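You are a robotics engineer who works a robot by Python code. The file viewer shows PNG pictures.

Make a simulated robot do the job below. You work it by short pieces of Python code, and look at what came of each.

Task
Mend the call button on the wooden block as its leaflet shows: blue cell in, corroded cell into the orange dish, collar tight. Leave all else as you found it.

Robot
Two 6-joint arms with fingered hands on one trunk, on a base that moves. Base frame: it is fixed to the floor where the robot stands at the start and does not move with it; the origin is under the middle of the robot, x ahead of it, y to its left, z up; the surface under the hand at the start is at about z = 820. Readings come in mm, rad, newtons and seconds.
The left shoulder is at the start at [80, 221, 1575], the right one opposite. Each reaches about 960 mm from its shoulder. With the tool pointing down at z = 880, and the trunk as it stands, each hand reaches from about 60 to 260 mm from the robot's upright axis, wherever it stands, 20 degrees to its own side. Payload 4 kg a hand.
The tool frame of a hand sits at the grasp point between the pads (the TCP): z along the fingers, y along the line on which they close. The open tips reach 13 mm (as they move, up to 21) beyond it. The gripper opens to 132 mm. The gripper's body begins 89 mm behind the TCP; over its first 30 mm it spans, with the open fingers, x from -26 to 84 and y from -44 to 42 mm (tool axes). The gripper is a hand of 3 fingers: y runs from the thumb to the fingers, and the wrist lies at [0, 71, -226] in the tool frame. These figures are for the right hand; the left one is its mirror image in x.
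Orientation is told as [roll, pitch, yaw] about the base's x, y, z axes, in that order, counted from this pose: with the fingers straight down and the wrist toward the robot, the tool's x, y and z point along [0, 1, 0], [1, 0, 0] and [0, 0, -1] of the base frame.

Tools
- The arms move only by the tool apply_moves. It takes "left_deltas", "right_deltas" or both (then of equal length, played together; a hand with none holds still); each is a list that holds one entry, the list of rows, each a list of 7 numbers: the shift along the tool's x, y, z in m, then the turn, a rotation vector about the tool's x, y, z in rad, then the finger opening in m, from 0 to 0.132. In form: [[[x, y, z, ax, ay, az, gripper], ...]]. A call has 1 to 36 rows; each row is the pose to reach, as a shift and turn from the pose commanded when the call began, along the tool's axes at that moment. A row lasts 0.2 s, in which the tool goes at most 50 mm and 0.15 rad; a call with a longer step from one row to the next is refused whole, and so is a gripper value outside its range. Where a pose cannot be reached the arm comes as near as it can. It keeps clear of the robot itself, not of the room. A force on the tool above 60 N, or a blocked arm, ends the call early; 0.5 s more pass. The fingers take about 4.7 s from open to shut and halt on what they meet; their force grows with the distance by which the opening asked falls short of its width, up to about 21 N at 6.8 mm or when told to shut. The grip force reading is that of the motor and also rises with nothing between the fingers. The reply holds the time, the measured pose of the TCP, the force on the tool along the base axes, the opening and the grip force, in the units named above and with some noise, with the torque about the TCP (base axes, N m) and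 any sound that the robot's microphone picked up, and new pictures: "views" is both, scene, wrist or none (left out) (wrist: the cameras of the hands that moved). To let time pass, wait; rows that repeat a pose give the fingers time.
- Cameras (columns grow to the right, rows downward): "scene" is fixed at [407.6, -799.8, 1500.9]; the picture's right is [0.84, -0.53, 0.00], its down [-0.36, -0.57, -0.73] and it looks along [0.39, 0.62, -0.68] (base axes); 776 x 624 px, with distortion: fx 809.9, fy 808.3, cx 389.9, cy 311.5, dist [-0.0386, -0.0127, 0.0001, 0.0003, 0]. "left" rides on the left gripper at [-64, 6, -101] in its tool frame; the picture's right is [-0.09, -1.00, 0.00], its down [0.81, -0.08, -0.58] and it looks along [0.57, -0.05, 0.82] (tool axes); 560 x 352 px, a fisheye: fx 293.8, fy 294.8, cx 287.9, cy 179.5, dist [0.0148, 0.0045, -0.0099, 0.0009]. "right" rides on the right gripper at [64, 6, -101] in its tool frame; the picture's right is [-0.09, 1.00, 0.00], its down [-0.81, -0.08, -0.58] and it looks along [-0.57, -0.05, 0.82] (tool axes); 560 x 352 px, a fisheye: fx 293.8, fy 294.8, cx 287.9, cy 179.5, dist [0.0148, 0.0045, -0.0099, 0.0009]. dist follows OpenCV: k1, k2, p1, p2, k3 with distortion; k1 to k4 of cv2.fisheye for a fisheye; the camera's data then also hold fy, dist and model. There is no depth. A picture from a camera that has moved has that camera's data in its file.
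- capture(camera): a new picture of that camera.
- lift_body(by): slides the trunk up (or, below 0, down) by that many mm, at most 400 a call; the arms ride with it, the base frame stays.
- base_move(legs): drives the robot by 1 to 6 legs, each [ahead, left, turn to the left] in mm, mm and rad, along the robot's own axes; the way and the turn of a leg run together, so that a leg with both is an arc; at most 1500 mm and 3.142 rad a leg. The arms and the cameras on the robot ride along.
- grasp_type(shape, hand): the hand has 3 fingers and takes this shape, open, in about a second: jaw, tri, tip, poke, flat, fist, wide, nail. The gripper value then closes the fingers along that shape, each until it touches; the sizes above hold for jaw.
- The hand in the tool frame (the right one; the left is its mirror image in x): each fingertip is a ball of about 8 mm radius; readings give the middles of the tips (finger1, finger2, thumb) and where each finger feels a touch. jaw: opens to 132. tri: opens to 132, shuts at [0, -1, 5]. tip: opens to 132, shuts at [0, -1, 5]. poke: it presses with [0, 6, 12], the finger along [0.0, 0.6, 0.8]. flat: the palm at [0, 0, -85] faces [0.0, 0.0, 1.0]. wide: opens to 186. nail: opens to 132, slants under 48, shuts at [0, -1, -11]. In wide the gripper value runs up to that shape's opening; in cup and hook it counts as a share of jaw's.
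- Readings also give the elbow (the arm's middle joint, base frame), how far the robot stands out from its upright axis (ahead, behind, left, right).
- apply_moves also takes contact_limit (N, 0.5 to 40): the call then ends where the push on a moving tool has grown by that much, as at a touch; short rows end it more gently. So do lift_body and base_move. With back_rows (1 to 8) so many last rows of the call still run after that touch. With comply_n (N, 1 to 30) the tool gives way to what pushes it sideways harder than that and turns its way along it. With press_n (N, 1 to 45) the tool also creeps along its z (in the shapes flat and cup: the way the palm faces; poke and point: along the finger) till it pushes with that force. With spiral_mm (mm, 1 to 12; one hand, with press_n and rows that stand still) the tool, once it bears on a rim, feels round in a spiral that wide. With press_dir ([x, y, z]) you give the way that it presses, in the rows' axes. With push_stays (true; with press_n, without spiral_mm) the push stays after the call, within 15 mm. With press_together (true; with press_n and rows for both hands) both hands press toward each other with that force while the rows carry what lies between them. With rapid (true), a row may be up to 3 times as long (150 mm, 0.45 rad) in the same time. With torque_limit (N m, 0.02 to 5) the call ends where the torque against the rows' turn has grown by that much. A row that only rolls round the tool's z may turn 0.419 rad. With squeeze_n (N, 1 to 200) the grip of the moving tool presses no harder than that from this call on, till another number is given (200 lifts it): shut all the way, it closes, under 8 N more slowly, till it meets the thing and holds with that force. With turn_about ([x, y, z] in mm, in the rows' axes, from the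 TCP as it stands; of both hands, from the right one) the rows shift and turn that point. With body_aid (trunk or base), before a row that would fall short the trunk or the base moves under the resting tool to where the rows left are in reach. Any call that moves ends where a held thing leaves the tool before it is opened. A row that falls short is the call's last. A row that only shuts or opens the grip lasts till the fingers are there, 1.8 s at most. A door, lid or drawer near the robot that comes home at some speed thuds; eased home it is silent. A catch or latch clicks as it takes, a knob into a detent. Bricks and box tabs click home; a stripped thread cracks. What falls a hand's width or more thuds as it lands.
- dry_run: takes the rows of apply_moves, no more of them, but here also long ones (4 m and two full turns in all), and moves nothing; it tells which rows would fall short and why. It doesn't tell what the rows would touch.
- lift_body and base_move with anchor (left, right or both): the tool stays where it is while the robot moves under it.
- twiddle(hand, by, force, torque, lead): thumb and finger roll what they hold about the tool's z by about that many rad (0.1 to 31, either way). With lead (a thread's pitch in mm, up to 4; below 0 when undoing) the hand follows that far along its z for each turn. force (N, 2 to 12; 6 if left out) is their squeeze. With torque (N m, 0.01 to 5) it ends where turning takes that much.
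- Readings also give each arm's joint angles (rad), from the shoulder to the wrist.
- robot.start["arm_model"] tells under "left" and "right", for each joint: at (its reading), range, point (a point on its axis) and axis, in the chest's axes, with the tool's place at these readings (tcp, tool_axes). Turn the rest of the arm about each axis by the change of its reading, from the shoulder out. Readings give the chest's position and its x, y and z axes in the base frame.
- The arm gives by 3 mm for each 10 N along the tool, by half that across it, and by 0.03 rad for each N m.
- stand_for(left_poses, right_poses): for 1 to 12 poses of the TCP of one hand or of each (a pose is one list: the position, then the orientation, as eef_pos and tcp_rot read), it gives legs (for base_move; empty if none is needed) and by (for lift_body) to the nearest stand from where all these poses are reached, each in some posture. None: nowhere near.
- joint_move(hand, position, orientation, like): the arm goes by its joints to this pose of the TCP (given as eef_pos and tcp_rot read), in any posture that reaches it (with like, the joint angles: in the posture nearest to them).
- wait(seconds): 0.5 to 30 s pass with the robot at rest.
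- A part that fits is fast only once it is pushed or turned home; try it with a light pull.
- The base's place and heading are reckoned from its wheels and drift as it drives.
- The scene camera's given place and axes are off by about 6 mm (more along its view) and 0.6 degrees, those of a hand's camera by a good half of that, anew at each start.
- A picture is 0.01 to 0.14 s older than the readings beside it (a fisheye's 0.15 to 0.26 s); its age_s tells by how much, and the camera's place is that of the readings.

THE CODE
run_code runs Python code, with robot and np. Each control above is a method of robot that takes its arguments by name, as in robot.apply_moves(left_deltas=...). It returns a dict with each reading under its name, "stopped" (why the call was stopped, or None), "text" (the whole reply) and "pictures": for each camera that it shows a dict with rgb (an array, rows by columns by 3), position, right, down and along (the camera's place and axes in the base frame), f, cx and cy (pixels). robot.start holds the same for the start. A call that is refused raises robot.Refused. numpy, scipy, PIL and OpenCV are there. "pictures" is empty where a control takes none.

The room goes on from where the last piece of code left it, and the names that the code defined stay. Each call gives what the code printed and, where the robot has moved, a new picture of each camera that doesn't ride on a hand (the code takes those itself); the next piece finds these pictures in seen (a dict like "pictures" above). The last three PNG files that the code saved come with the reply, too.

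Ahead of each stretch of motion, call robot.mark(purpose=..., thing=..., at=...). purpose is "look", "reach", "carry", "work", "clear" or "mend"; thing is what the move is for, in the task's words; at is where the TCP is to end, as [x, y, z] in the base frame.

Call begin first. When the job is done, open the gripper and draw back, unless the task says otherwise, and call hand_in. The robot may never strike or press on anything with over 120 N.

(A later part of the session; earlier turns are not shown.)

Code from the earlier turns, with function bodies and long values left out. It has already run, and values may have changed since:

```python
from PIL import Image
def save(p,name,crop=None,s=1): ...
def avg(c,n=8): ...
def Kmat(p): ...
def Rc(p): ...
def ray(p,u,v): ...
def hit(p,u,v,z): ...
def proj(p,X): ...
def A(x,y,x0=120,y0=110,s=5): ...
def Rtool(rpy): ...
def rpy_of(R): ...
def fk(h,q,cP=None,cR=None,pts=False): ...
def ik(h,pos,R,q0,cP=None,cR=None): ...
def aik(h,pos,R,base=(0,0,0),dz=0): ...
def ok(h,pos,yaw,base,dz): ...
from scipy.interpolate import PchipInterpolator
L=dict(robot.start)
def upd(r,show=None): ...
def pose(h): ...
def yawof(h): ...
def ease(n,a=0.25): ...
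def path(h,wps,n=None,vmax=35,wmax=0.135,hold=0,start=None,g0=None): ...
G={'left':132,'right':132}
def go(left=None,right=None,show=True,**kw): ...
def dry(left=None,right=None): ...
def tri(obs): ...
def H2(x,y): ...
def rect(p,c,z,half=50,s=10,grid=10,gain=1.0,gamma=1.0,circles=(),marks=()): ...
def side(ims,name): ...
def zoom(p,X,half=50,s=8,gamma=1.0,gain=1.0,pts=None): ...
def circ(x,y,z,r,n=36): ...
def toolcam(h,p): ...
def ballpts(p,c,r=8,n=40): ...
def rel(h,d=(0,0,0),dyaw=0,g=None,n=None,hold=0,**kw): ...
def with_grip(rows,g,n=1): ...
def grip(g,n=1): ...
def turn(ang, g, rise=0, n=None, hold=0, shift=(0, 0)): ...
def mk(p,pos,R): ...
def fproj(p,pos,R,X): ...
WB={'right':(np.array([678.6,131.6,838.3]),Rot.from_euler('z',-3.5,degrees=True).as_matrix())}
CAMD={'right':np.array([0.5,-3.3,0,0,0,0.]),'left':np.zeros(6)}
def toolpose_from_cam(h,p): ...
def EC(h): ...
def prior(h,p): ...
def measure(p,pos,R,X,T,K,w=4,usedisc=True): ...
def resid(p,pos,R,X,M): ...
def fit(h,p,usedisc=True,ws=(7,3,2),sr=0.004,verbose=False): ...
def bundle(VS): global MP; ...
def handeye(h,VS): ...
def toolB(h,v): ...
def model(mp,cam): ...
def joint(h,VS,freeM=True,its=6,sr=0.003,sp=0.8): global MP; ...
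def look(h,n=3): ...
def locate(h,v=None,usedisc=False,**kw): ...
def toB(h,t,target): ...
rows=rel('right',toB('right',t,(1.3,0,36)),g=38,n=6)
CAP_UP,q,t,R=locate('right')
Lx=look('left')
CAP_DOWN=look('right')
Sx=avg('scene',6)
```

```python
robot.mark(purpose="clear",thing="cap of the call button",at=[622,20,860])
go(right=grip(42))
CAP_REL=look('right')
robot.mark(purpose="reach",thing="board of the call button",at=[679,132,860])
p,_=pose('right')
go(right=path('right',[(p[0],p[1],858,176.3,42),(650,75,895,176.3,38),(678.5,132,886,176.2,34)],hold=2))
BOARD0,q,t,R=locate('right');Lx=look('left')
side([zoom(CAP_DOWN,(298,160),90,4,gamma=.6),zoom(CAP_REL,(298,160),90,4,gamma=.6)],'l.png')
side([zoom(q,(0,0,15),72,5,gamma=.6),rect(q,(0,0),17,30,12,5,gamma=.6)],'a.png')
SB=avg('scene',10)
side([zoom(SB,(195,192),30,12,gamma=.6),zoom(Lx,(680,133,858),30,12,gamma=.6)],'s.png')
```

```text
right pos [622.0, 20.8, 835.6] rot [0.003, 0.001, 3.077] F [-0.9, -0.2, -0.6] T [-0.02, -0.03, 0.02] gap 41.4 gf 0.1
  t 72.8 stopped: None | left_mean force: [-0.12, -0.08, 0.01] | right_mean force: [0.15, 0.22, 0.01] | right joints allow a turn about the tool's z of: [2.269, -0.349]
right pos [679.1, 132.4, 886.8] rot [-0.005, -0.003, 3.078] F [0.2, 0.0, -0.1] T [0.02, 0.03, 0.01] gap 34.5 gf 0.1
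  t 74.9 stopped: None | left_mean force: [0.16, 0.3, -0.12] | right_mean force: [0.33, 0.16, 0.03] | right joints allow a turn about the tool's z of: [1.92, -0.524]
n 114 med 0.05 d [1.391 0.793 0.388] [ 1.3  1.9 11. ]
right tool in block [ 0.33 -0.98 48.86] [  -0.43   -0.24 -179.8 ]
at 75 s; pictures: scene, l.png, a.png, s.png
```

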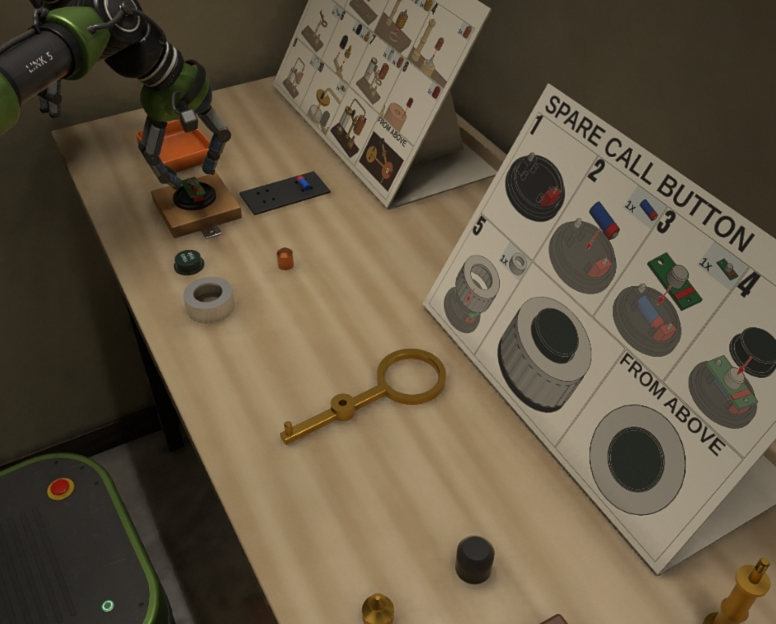

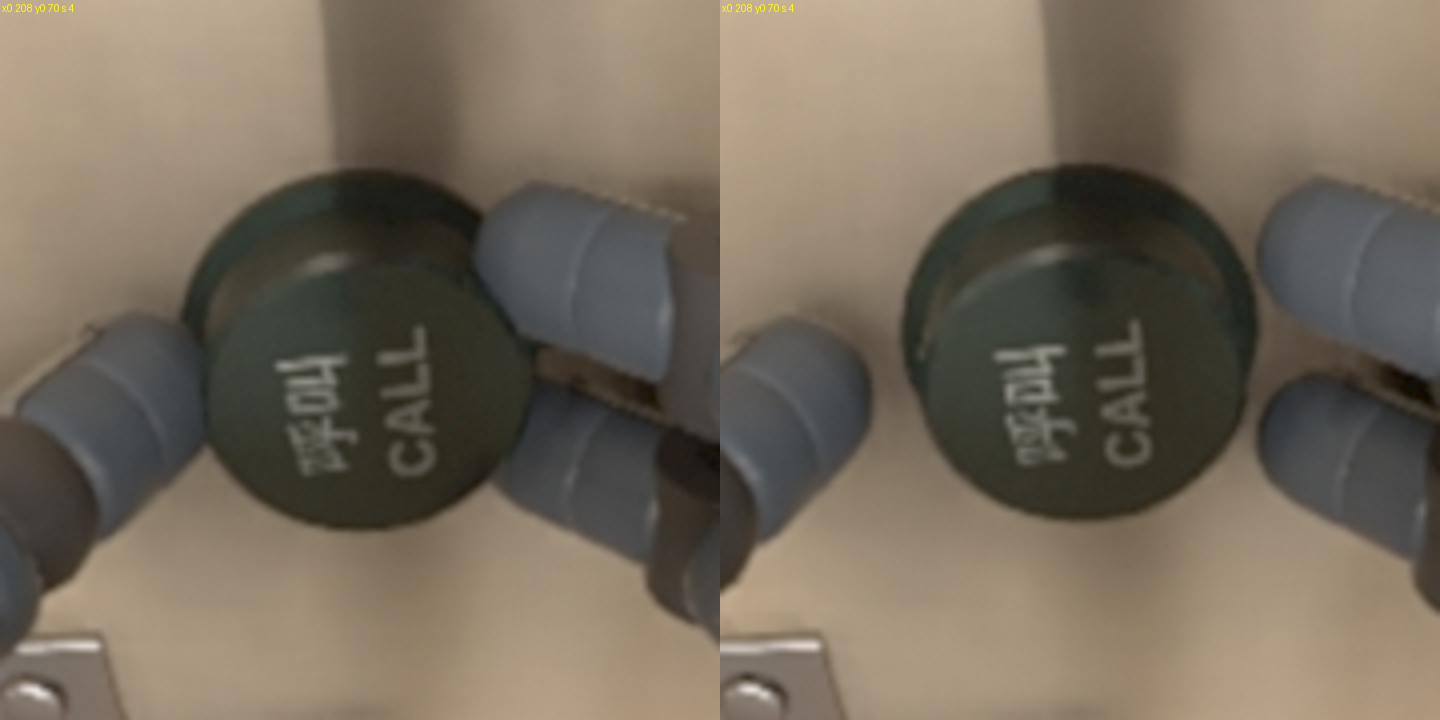

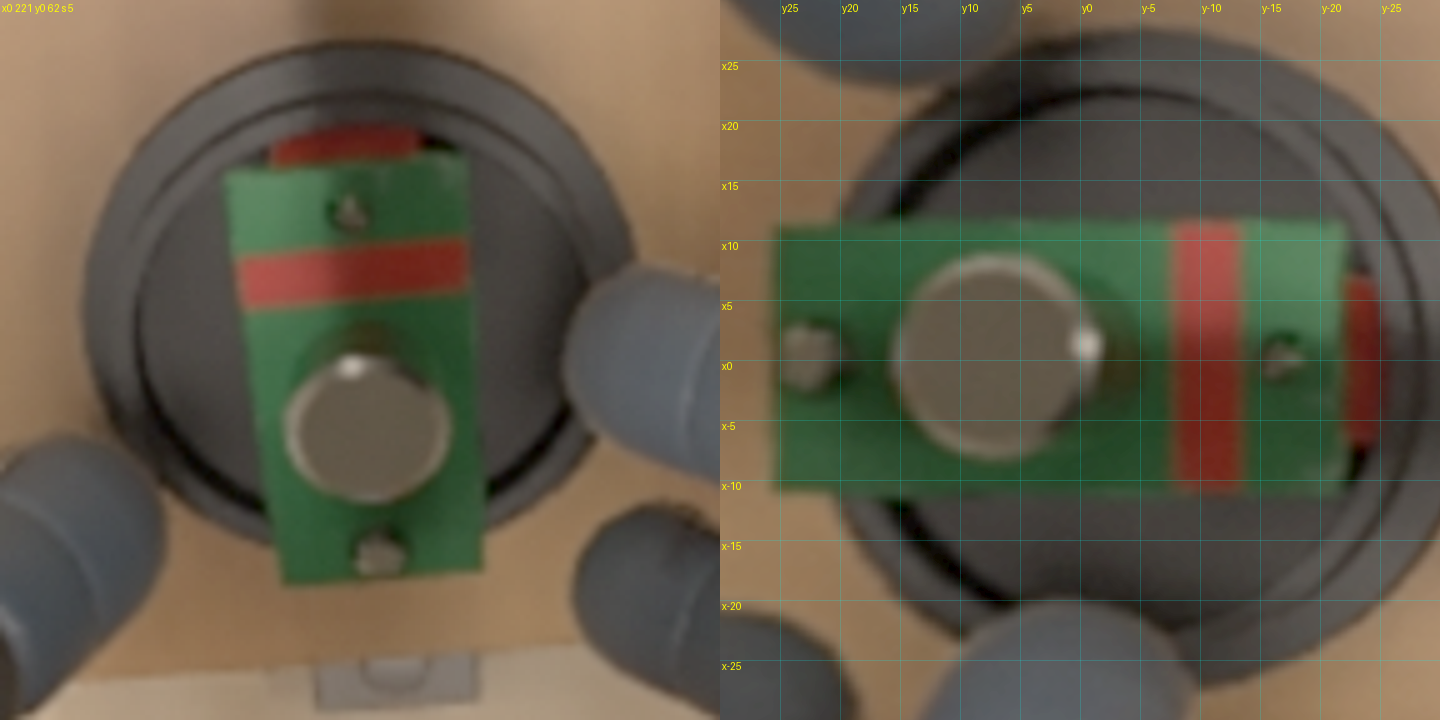

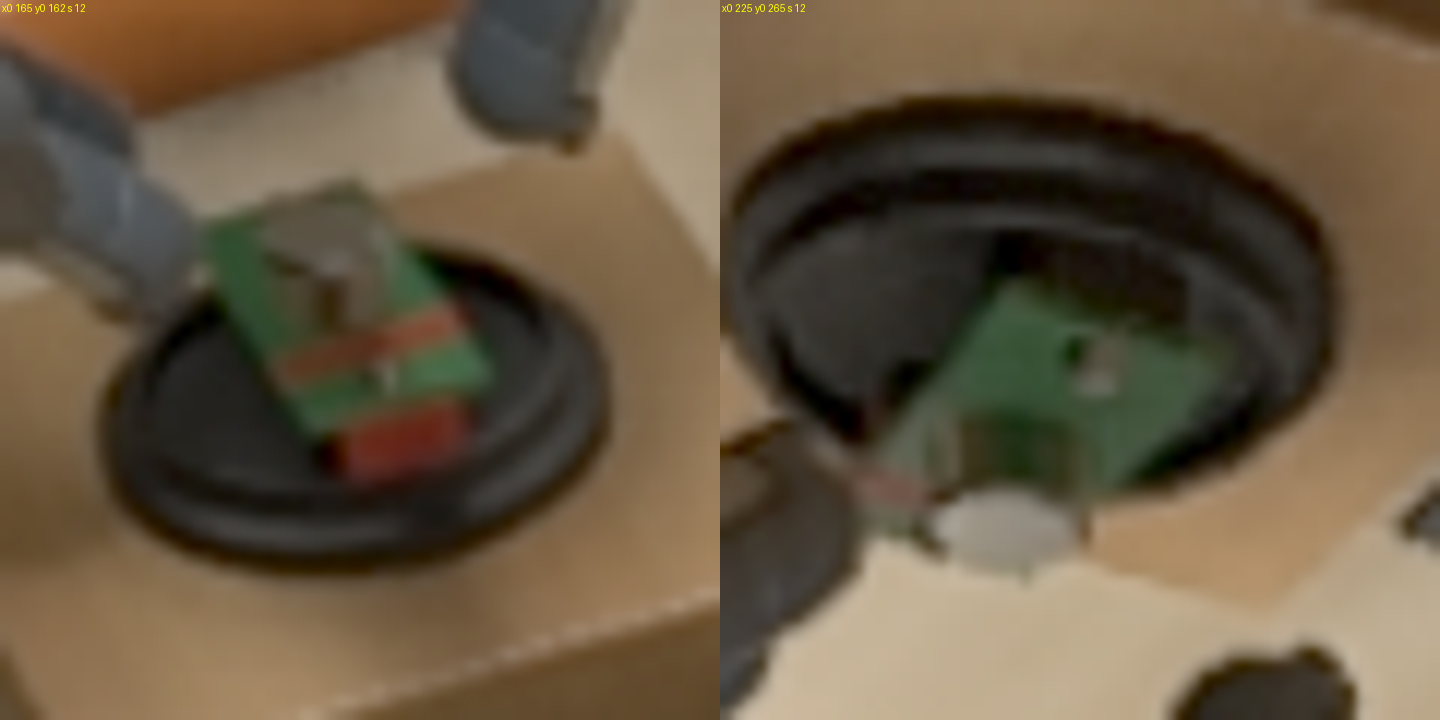

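```python
go(right=rel('right',toB('right',t,(0.25,0,25.2)),g=29,n=7,hold=2),contact_limit=2)
v,q,t,R=locate('right');Lx=look('left')
Sx=avg('scene',8)
side([zoom(q,(0,0,20),90,4,gamma=.6),rect(q,(0,0),21,30,12,5,gamma=.6)],'a.png')
side([zoom(Sx,(195,192),30,12,gamma=.6),zoom(Lx,(680,133,858),30,12,gamma=.6)],'s.png')
BOARD1=v
```

```text
right pos [679.9, 131.0, 864.5] rot [-0.005, -0.005, 3.078] F [-0.3, -0.5, 1.2] T [0.01, 0.05, 0.0] gap 29.4 gf 0.2
  t 76.9 stopped: stopped in row 8 (right hand): the force on the tool changed by as much as was asked; the commanded pose now lies on the row's line, as far along as the tool got | right_touch: [[12.9, 22.1, 14.8], -, -] | right joints allow a turn about the tool's z of: [5.585, -0.524] | stopped in row 8 (right hand): the force on the tool changed by as much as was asked; the commanded pose now lies on the row's line, as far along as the tool got
n 116 med 0.05 d [ 2.344  0.097 -0.602] [ 1.   4.2 11.6]
right tool in block [ 0.34 -0.64 26.78] [  -0.44   -0.4  -179.77]
at 77 s; pictures: scene, a.png, s.png
```

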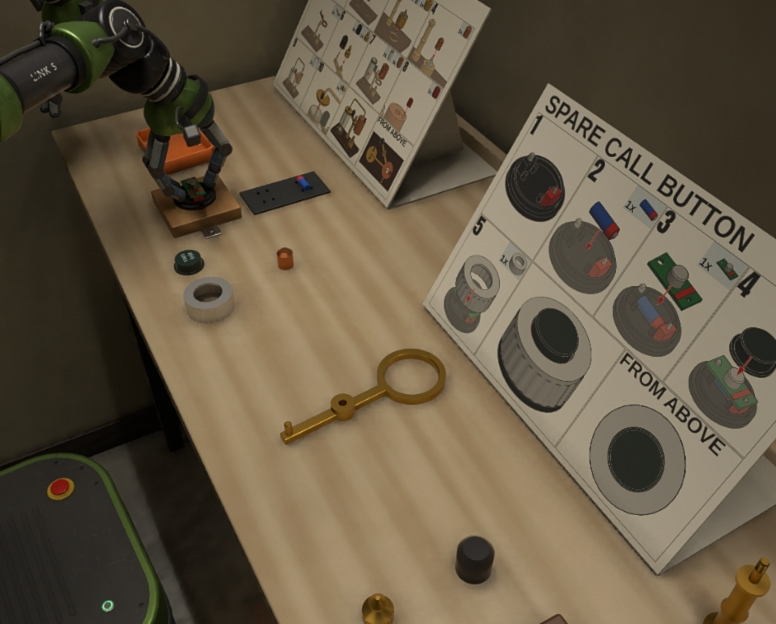

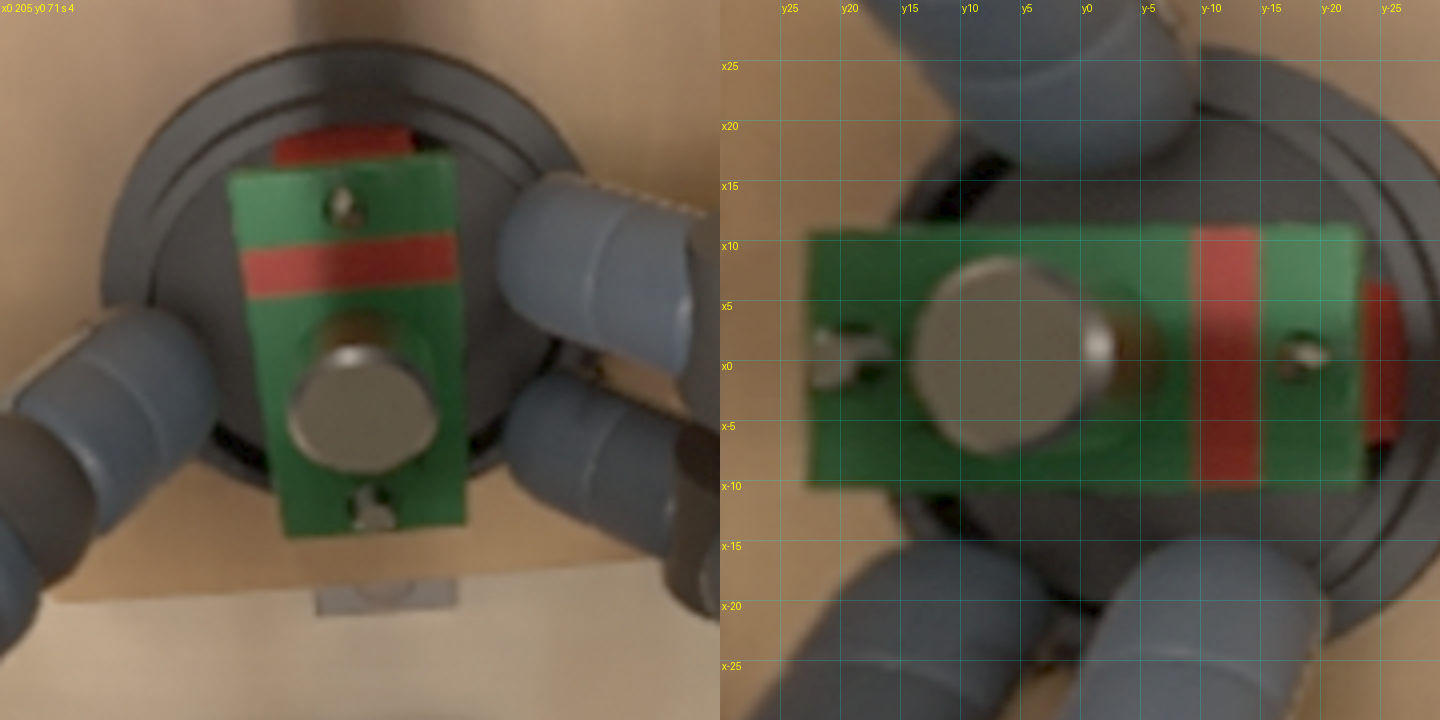

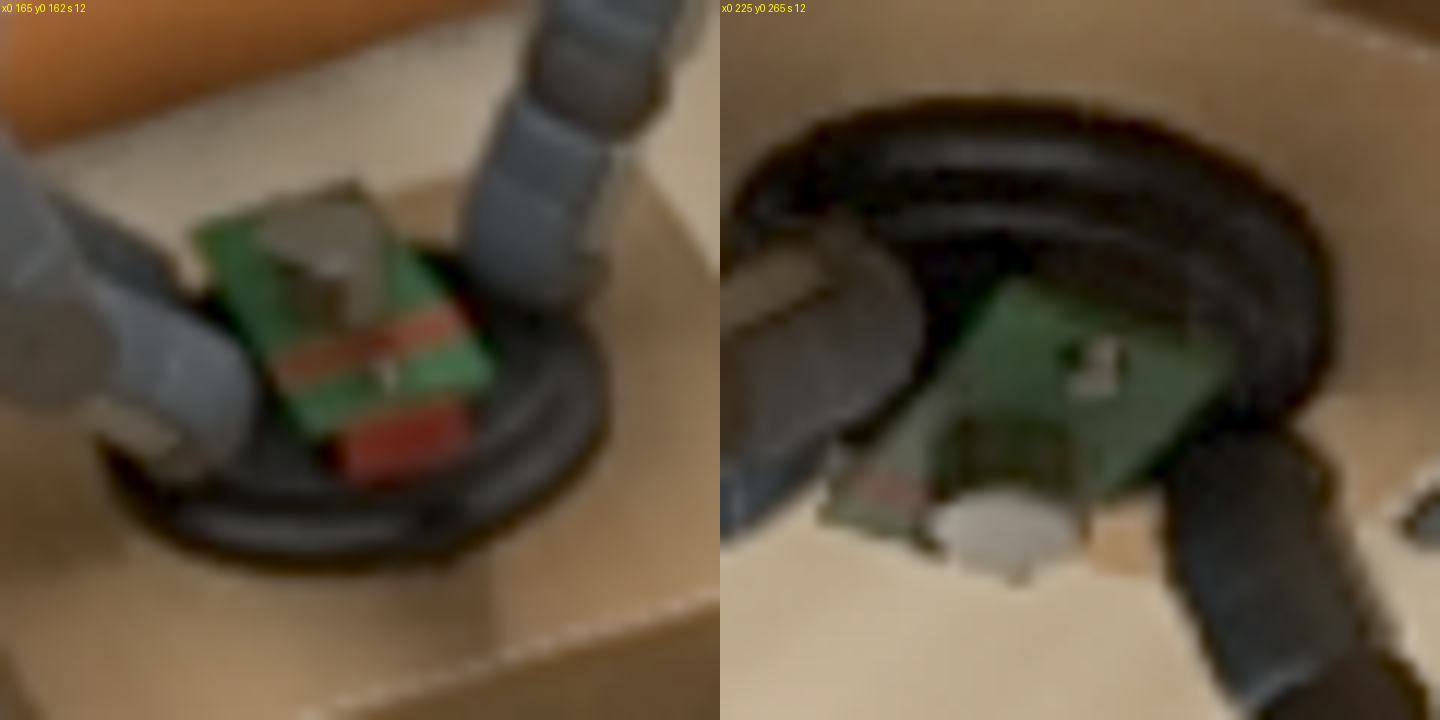

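```python
def tpath(h,wps,g=None,n=None,hold=0,vmax=35,relative=False,rot=(0,0,0)):
    """translation through world waypoints, orientation kept (plus small world rotvec rot)"""
    p0,R=pose(h); g0=G[h]; g=g0 if g is None else g
    W=np.array([p0]+[(p0+np.array(w,float)) if relative else w for w in wps],float)
    s=np.r_[0,np.cumsum(np.linalg.norm(np.diff(W,axis=0),axis=1)+1e-3)];f=PchipInterpolator(s/s[-1],W)
    uu=np.linspace(0,1,300);c=np.r_[0,np.cumsum(np.linalg.norm(np.diff(f(uu),axis=0),axis=1)+1e-7)]
    if n is None:n=int(max(2,np.ceil(c[-1]/vmax*1.3)))
    rv=R.T@np.array(rot,float)
    rows=[[float(x) for x in(*(R.T@(f(np.interp(u*c[-1],c,uu))-p0)/1000),*(rv*u),(g0+(g-g0)*u)/1000)] for u in ease(n)]
    return rows+[rows[-1]]*hold
row=[-0.0004,0,-0.0002,-0.025,0,0]
go(right=[row+[0.026],row+[0.010],row+[0.010]],squeeze_n=5,turn_about=[0,20,6])
BOARD_ON,q,t,R=locate('right');Lx=look('left')
Sx=avg('scene',8)
side([zoom(q,(0,0,20),90,4,gamma=.6),rect(q,(0,0),21,30,12,5,gamma=.6)],'a.png')
side([zoom(Sx,(195,192),30,12,gamma=.6),zoom(Lx,(680,133,858),30,12,gamma=.6)],'s.png')
```

```text
right pos [679.3, 132.7, 865.5] rot [-0.005, -0.024, 3.077] F [-0.6, -0.8, 0.5] T [0.0, 0.0, -0.01] gap 22.2 gf 4.7
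  t 78.2 stopped: None | left_mean force: [0.26, 0.25, 0.32] | right_mean force: [0.11, 0.24, -0.08] | right_touch: [[10.1, 10.5, 6.0], [-12.3, 10.7, 4.3], [-0.2, -11.8, 4.3]] | right joints allow a turn about the tool's z of: [5.585, -0.524]
n 115 med 0.05 d [1.608 0.962 0.167] [ 1.2  3.  10.6]
right tool in block [ 0.    0.24 26.59] [  -0.38   -1.55 -179.8 ]
at 78 s; pictures: scene, a.png, s.png
```

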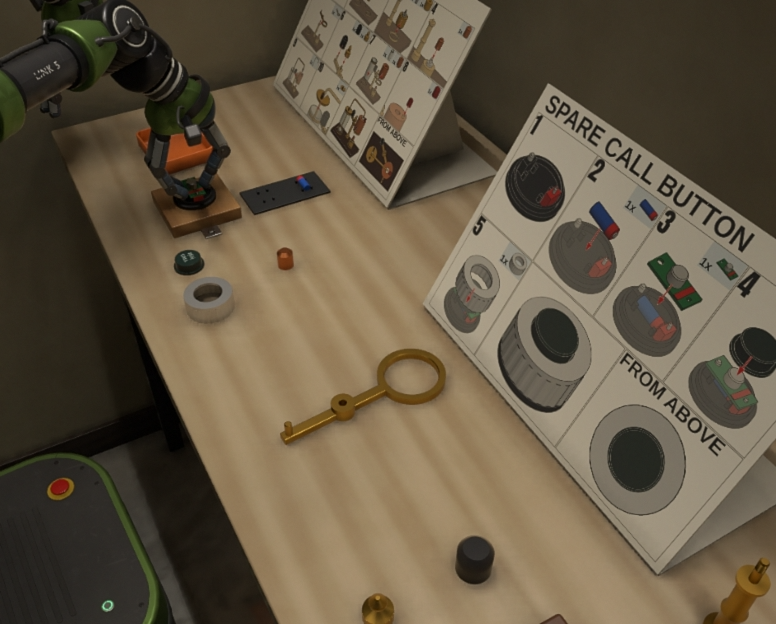

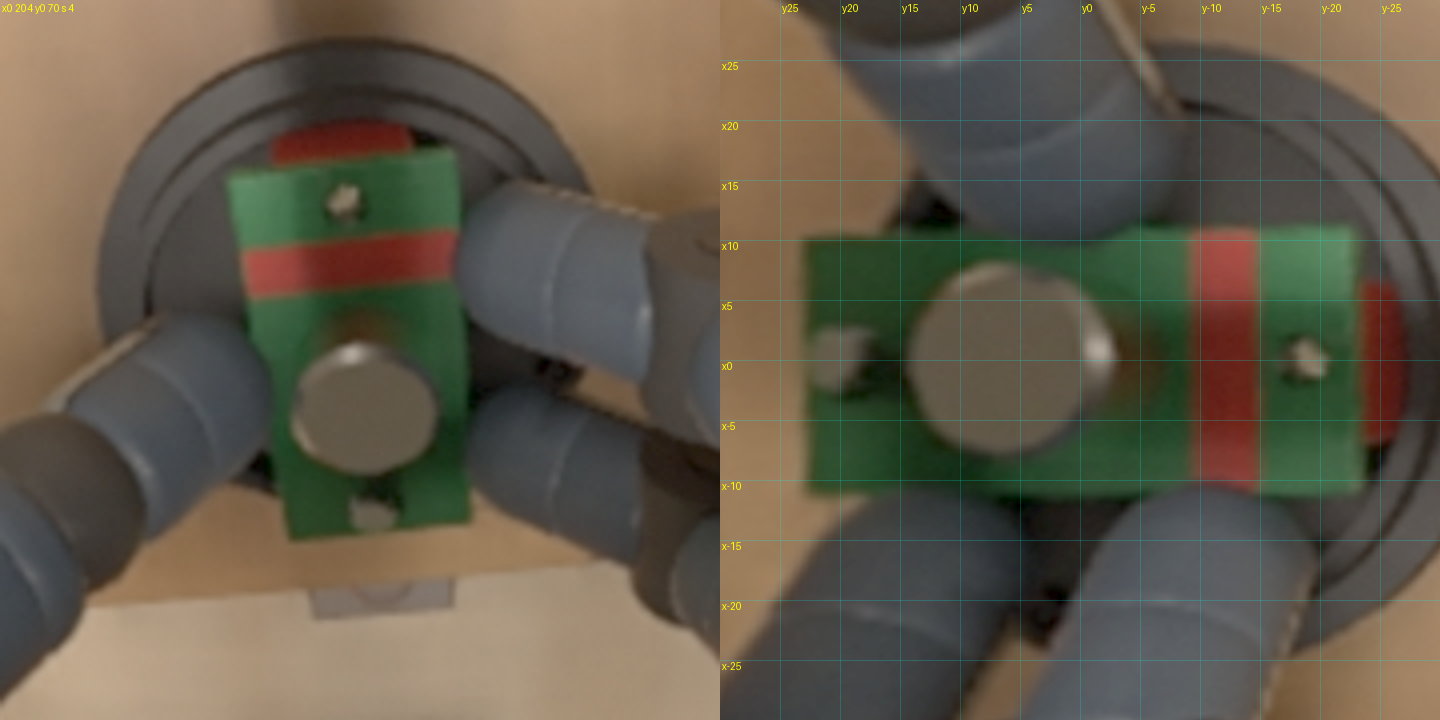

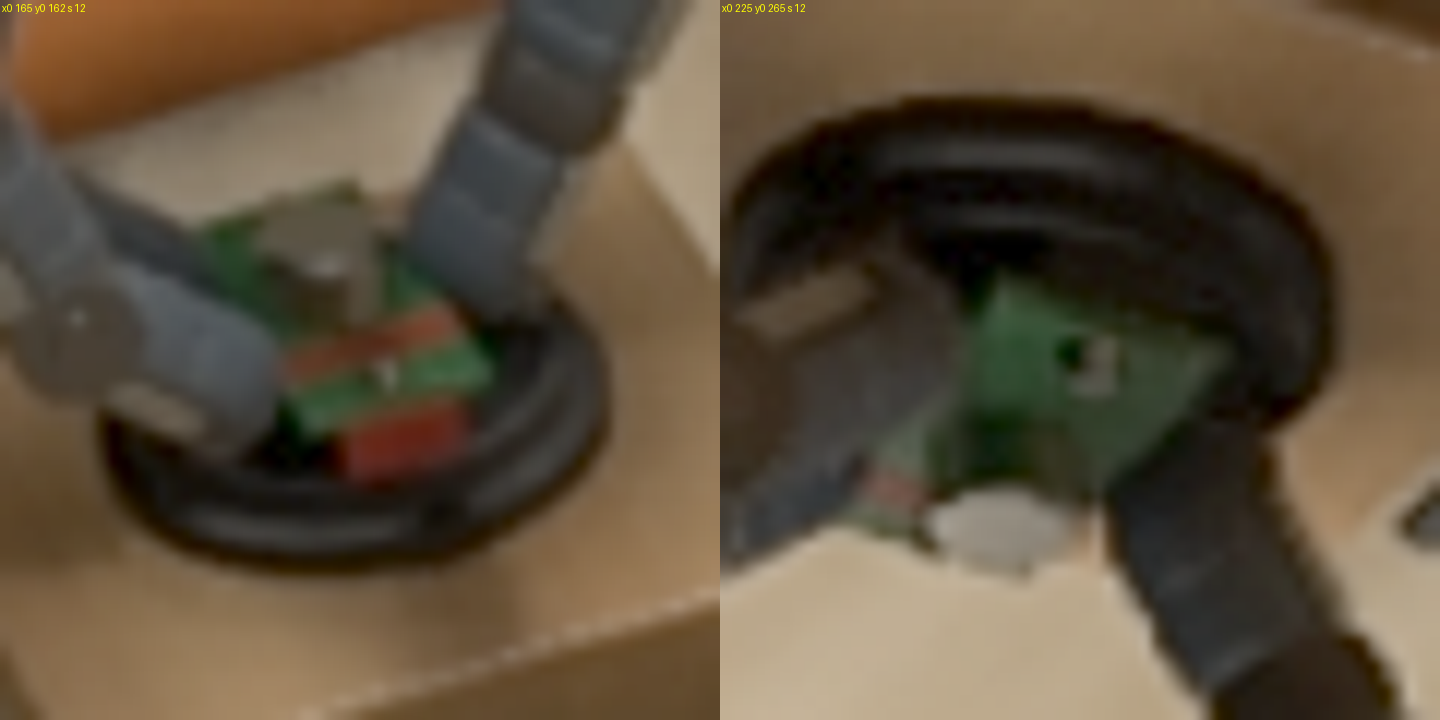

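```python
robot.mark(purpose="carry",thing="board of the call button",at=[690,-110,870])
go(right=tpath('right',[(0,0,20)],relative=True,n=7,hold=1),contact_limit=3)
BOARD_UP,q,t,R=locate('right');Lx=look('left')
Sx=avg('scene',8)
side([zoom(BOARD_ON,(295,160),72,5,gamma=.6),zoom(BOARD_UP,(295,160),72,5,gamma=.6)],'a.png')
side([zoom(Sx,(195,187),30,12,gamma=.6),zoom(Lx,(680,133,862),30,12,gamma=.6)],'s.png')
```

```text
right pos [678.1, 132.4, 884.4] rot [-0.005, -0.024, 3.077] F [0.2, 0.0, 0.1] T [-0.02, 0.0, -0.01] gap 22.1 gf 4.5
  t 80.0 stopped: None | right_touch: [[11.0, 11.8, 5.1], [-11.8, 11.5, 5.1], [0.0, -11.2, 5.8]] | right joints allow a turn about the tool's z of: [2.094, -0.524]
n 115 med 0.05 d [ 1.237  1.23  -1.315] [ 1.5  2.7 10.5]
right tool in block [ 0.7  -0.22 44.78] [  -0.35   -1.52 -179.81]
at 80 s; pictures: scene, a.png, s.png
```

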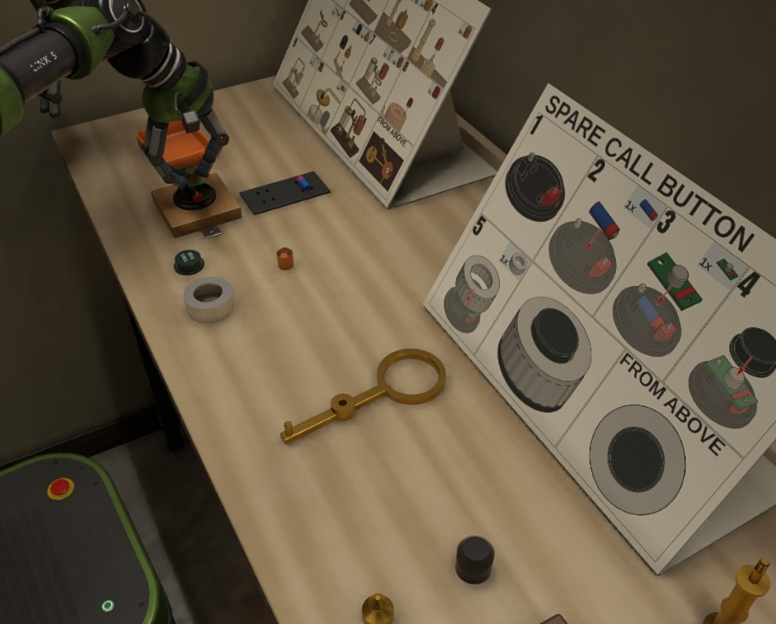

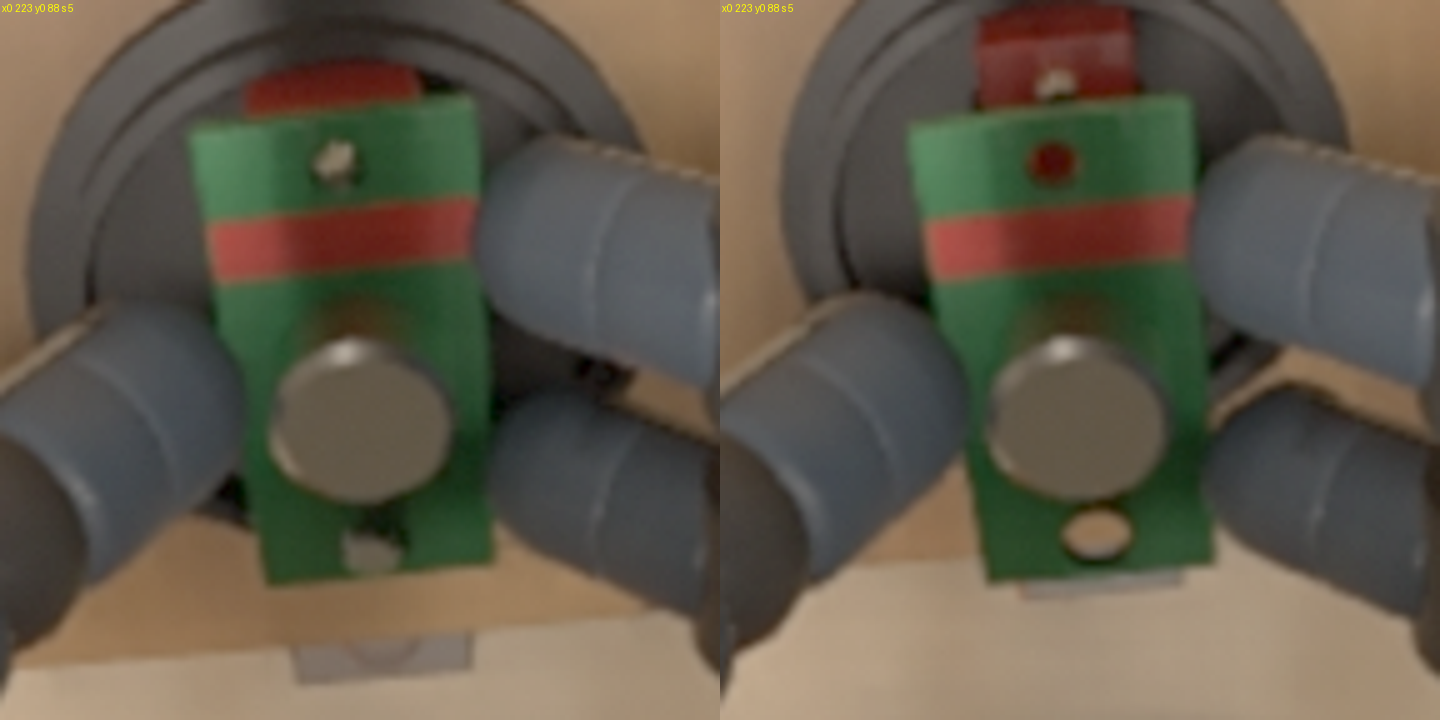

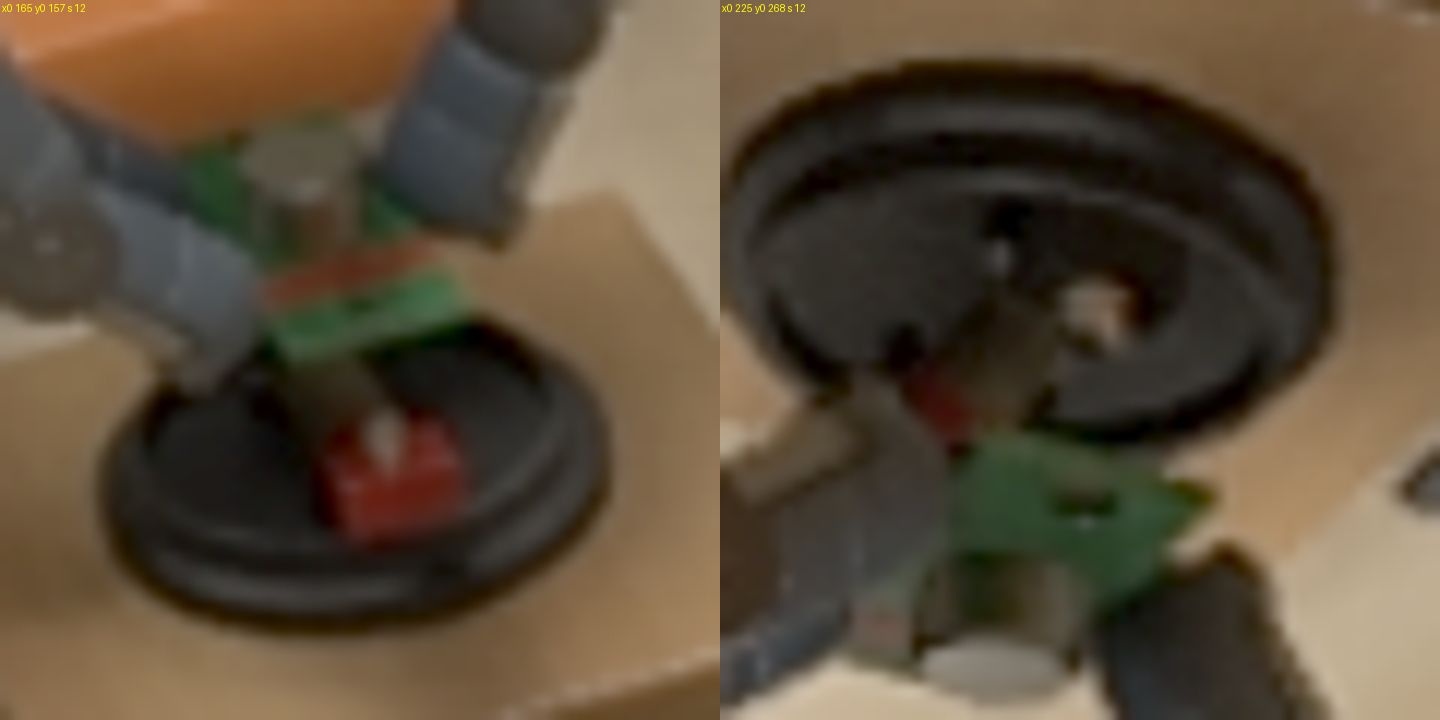

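```python
go(right=tpath('right',[(690,60,895),(715,-90,888)],vmax=28))
BOARD_PARK=look('right',5)
robot.mark(purpose="reach",thing="corroded cell",at=[679,132,850])
upd(robot.grasp_type(shape='nail',hand='left'),'left');G['left']=132
print(L['left_fingertips'])
Lx=look('left',5);Sx=avg('scene',10);S_OLD=Sx
side([Image.fromarray(BOARD_PARK['rgb']),Image.fromarray(Lx['rgb'])],'r.png')
side([zoom(Sx,(195,192),24,10,gamma=.55),zoom(Lx,(680,133,858),30,8,gamma=.55),zoom(BOARD_PARK,(678,133,850),40,6,gamma=.55)],'s.png')
```

```text
right pos [716.7, -89.6, 888.5] rot [-0.009, -0.024, 3.076] F [-0.3, 0.6, -0.1] T [0.0, 0.02, -0.03] gap 22.1 gf 5.5
  t 82.7 stopped: None | right_touch: [[11.8, 10.7, 5.2], [-12.1, 10.9, 4.9], [-0.8, -10.6, 6.1]] | right joints allow a turn about the tool's z of: [2.094, 0.0]
left pos [620.9, 344.1, 935.9] rot [-0.001, 0.0, -2.794] F [0.3, -0.6, -0.4] T [-0.01, -0.03, 0.0] gap 131.9 gf 0.0
  t 83.6 stopped: None | right_touch: [[11.6, 10.8, 5.2], [-12.0, 10.9, 5.0], [-0.3, -11.0, 6.1]]
[[-12.3, 74.0, 5.0], [13.0, 74.0, 4.4], [0.5, -75.3, 3.8]]
at 84 s; pictures: scene, r.png, s.png
```

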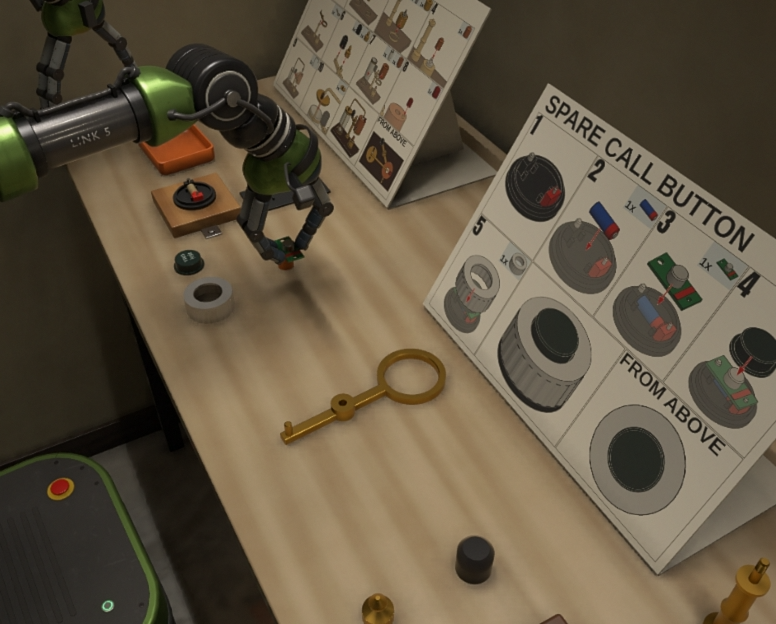

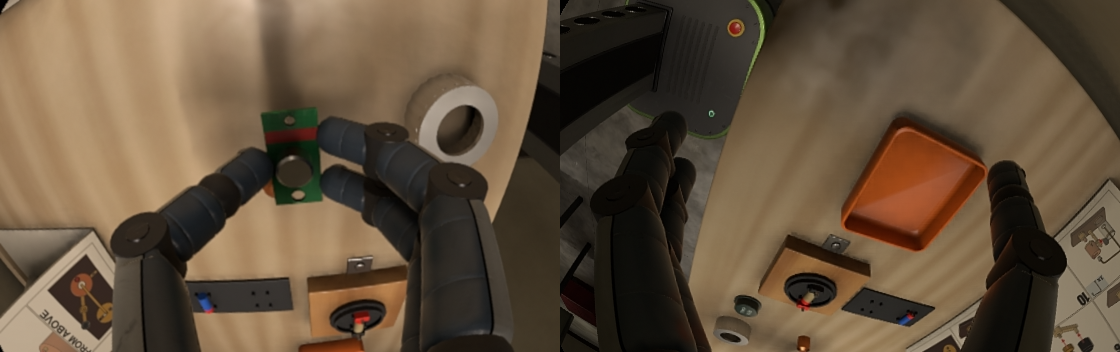

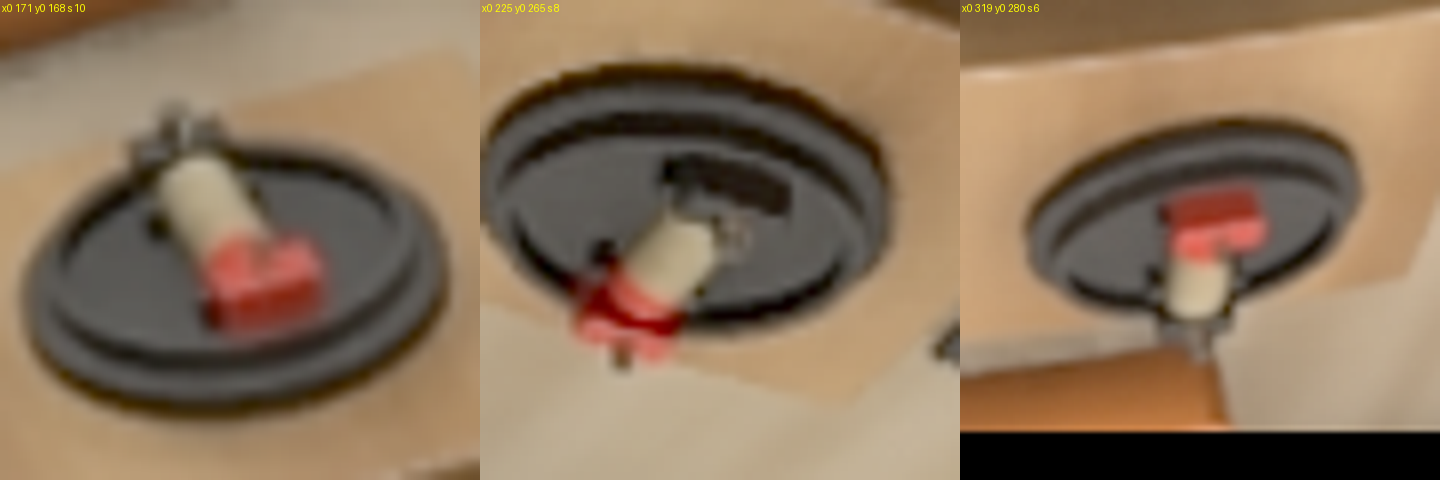

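```python
rows=path('left',[(665,190,925,-178,55),(679.5,132.6,885,-183.3,26)],n=18,hold=2)
dry(left=rows)
go(left=rows)
print(L['left_fingertips'],L['left_joint angles'])
WB['left']=WB['right']; CAMD['left']=np.array([0,-3,0,0,0,0.])
OLD0=look('left',5)
save(OLD0,'l.png',s=2)
Sx=avg('scene',8);Rx=look('right')
side([zoom(Sx,(192,175),45,8,gamma=.6),zoom(Rx,(360,300),60,6,gamma=.6)],'s.png')
```

```text
every row is in reach
left fingertips at the last pose, as now bent (base frame): [[606.0, 151.0, 879.0], [605.0, 127.0, 879.0], [754.0, 130.0, 880.0]]
left pos [678.4, 134.2, 884.2] rot [-0.004, 0.005, 3.085] F [1.1, -0.4, -0.3] T [-0.02, 0.01, 0.02] gap 25.9 gf 0.1
  t 88.0 stopped: None | left_mean force: [0.19, -0.1, 0.2] | right_mean force: [0.22, 0.24, 0.11] | right_touch: [[10.8, 11.1, 6.5], [-12.5, 12.1, 5.7], [-0.4, -10.0, 4.9]] | left joints allow a turn about the tool's z of: [0.175, -1.92]
[[-11.9, 21.0, -9.7], [12.6, 21.3, -10.0], [-0.1, -22.6, -11.9]] [-0.51, -0.026, 0.0, 1.573, -0.367, -0.93, -2.557]
at 88 s; pictures: scene, l.png, s.png
```

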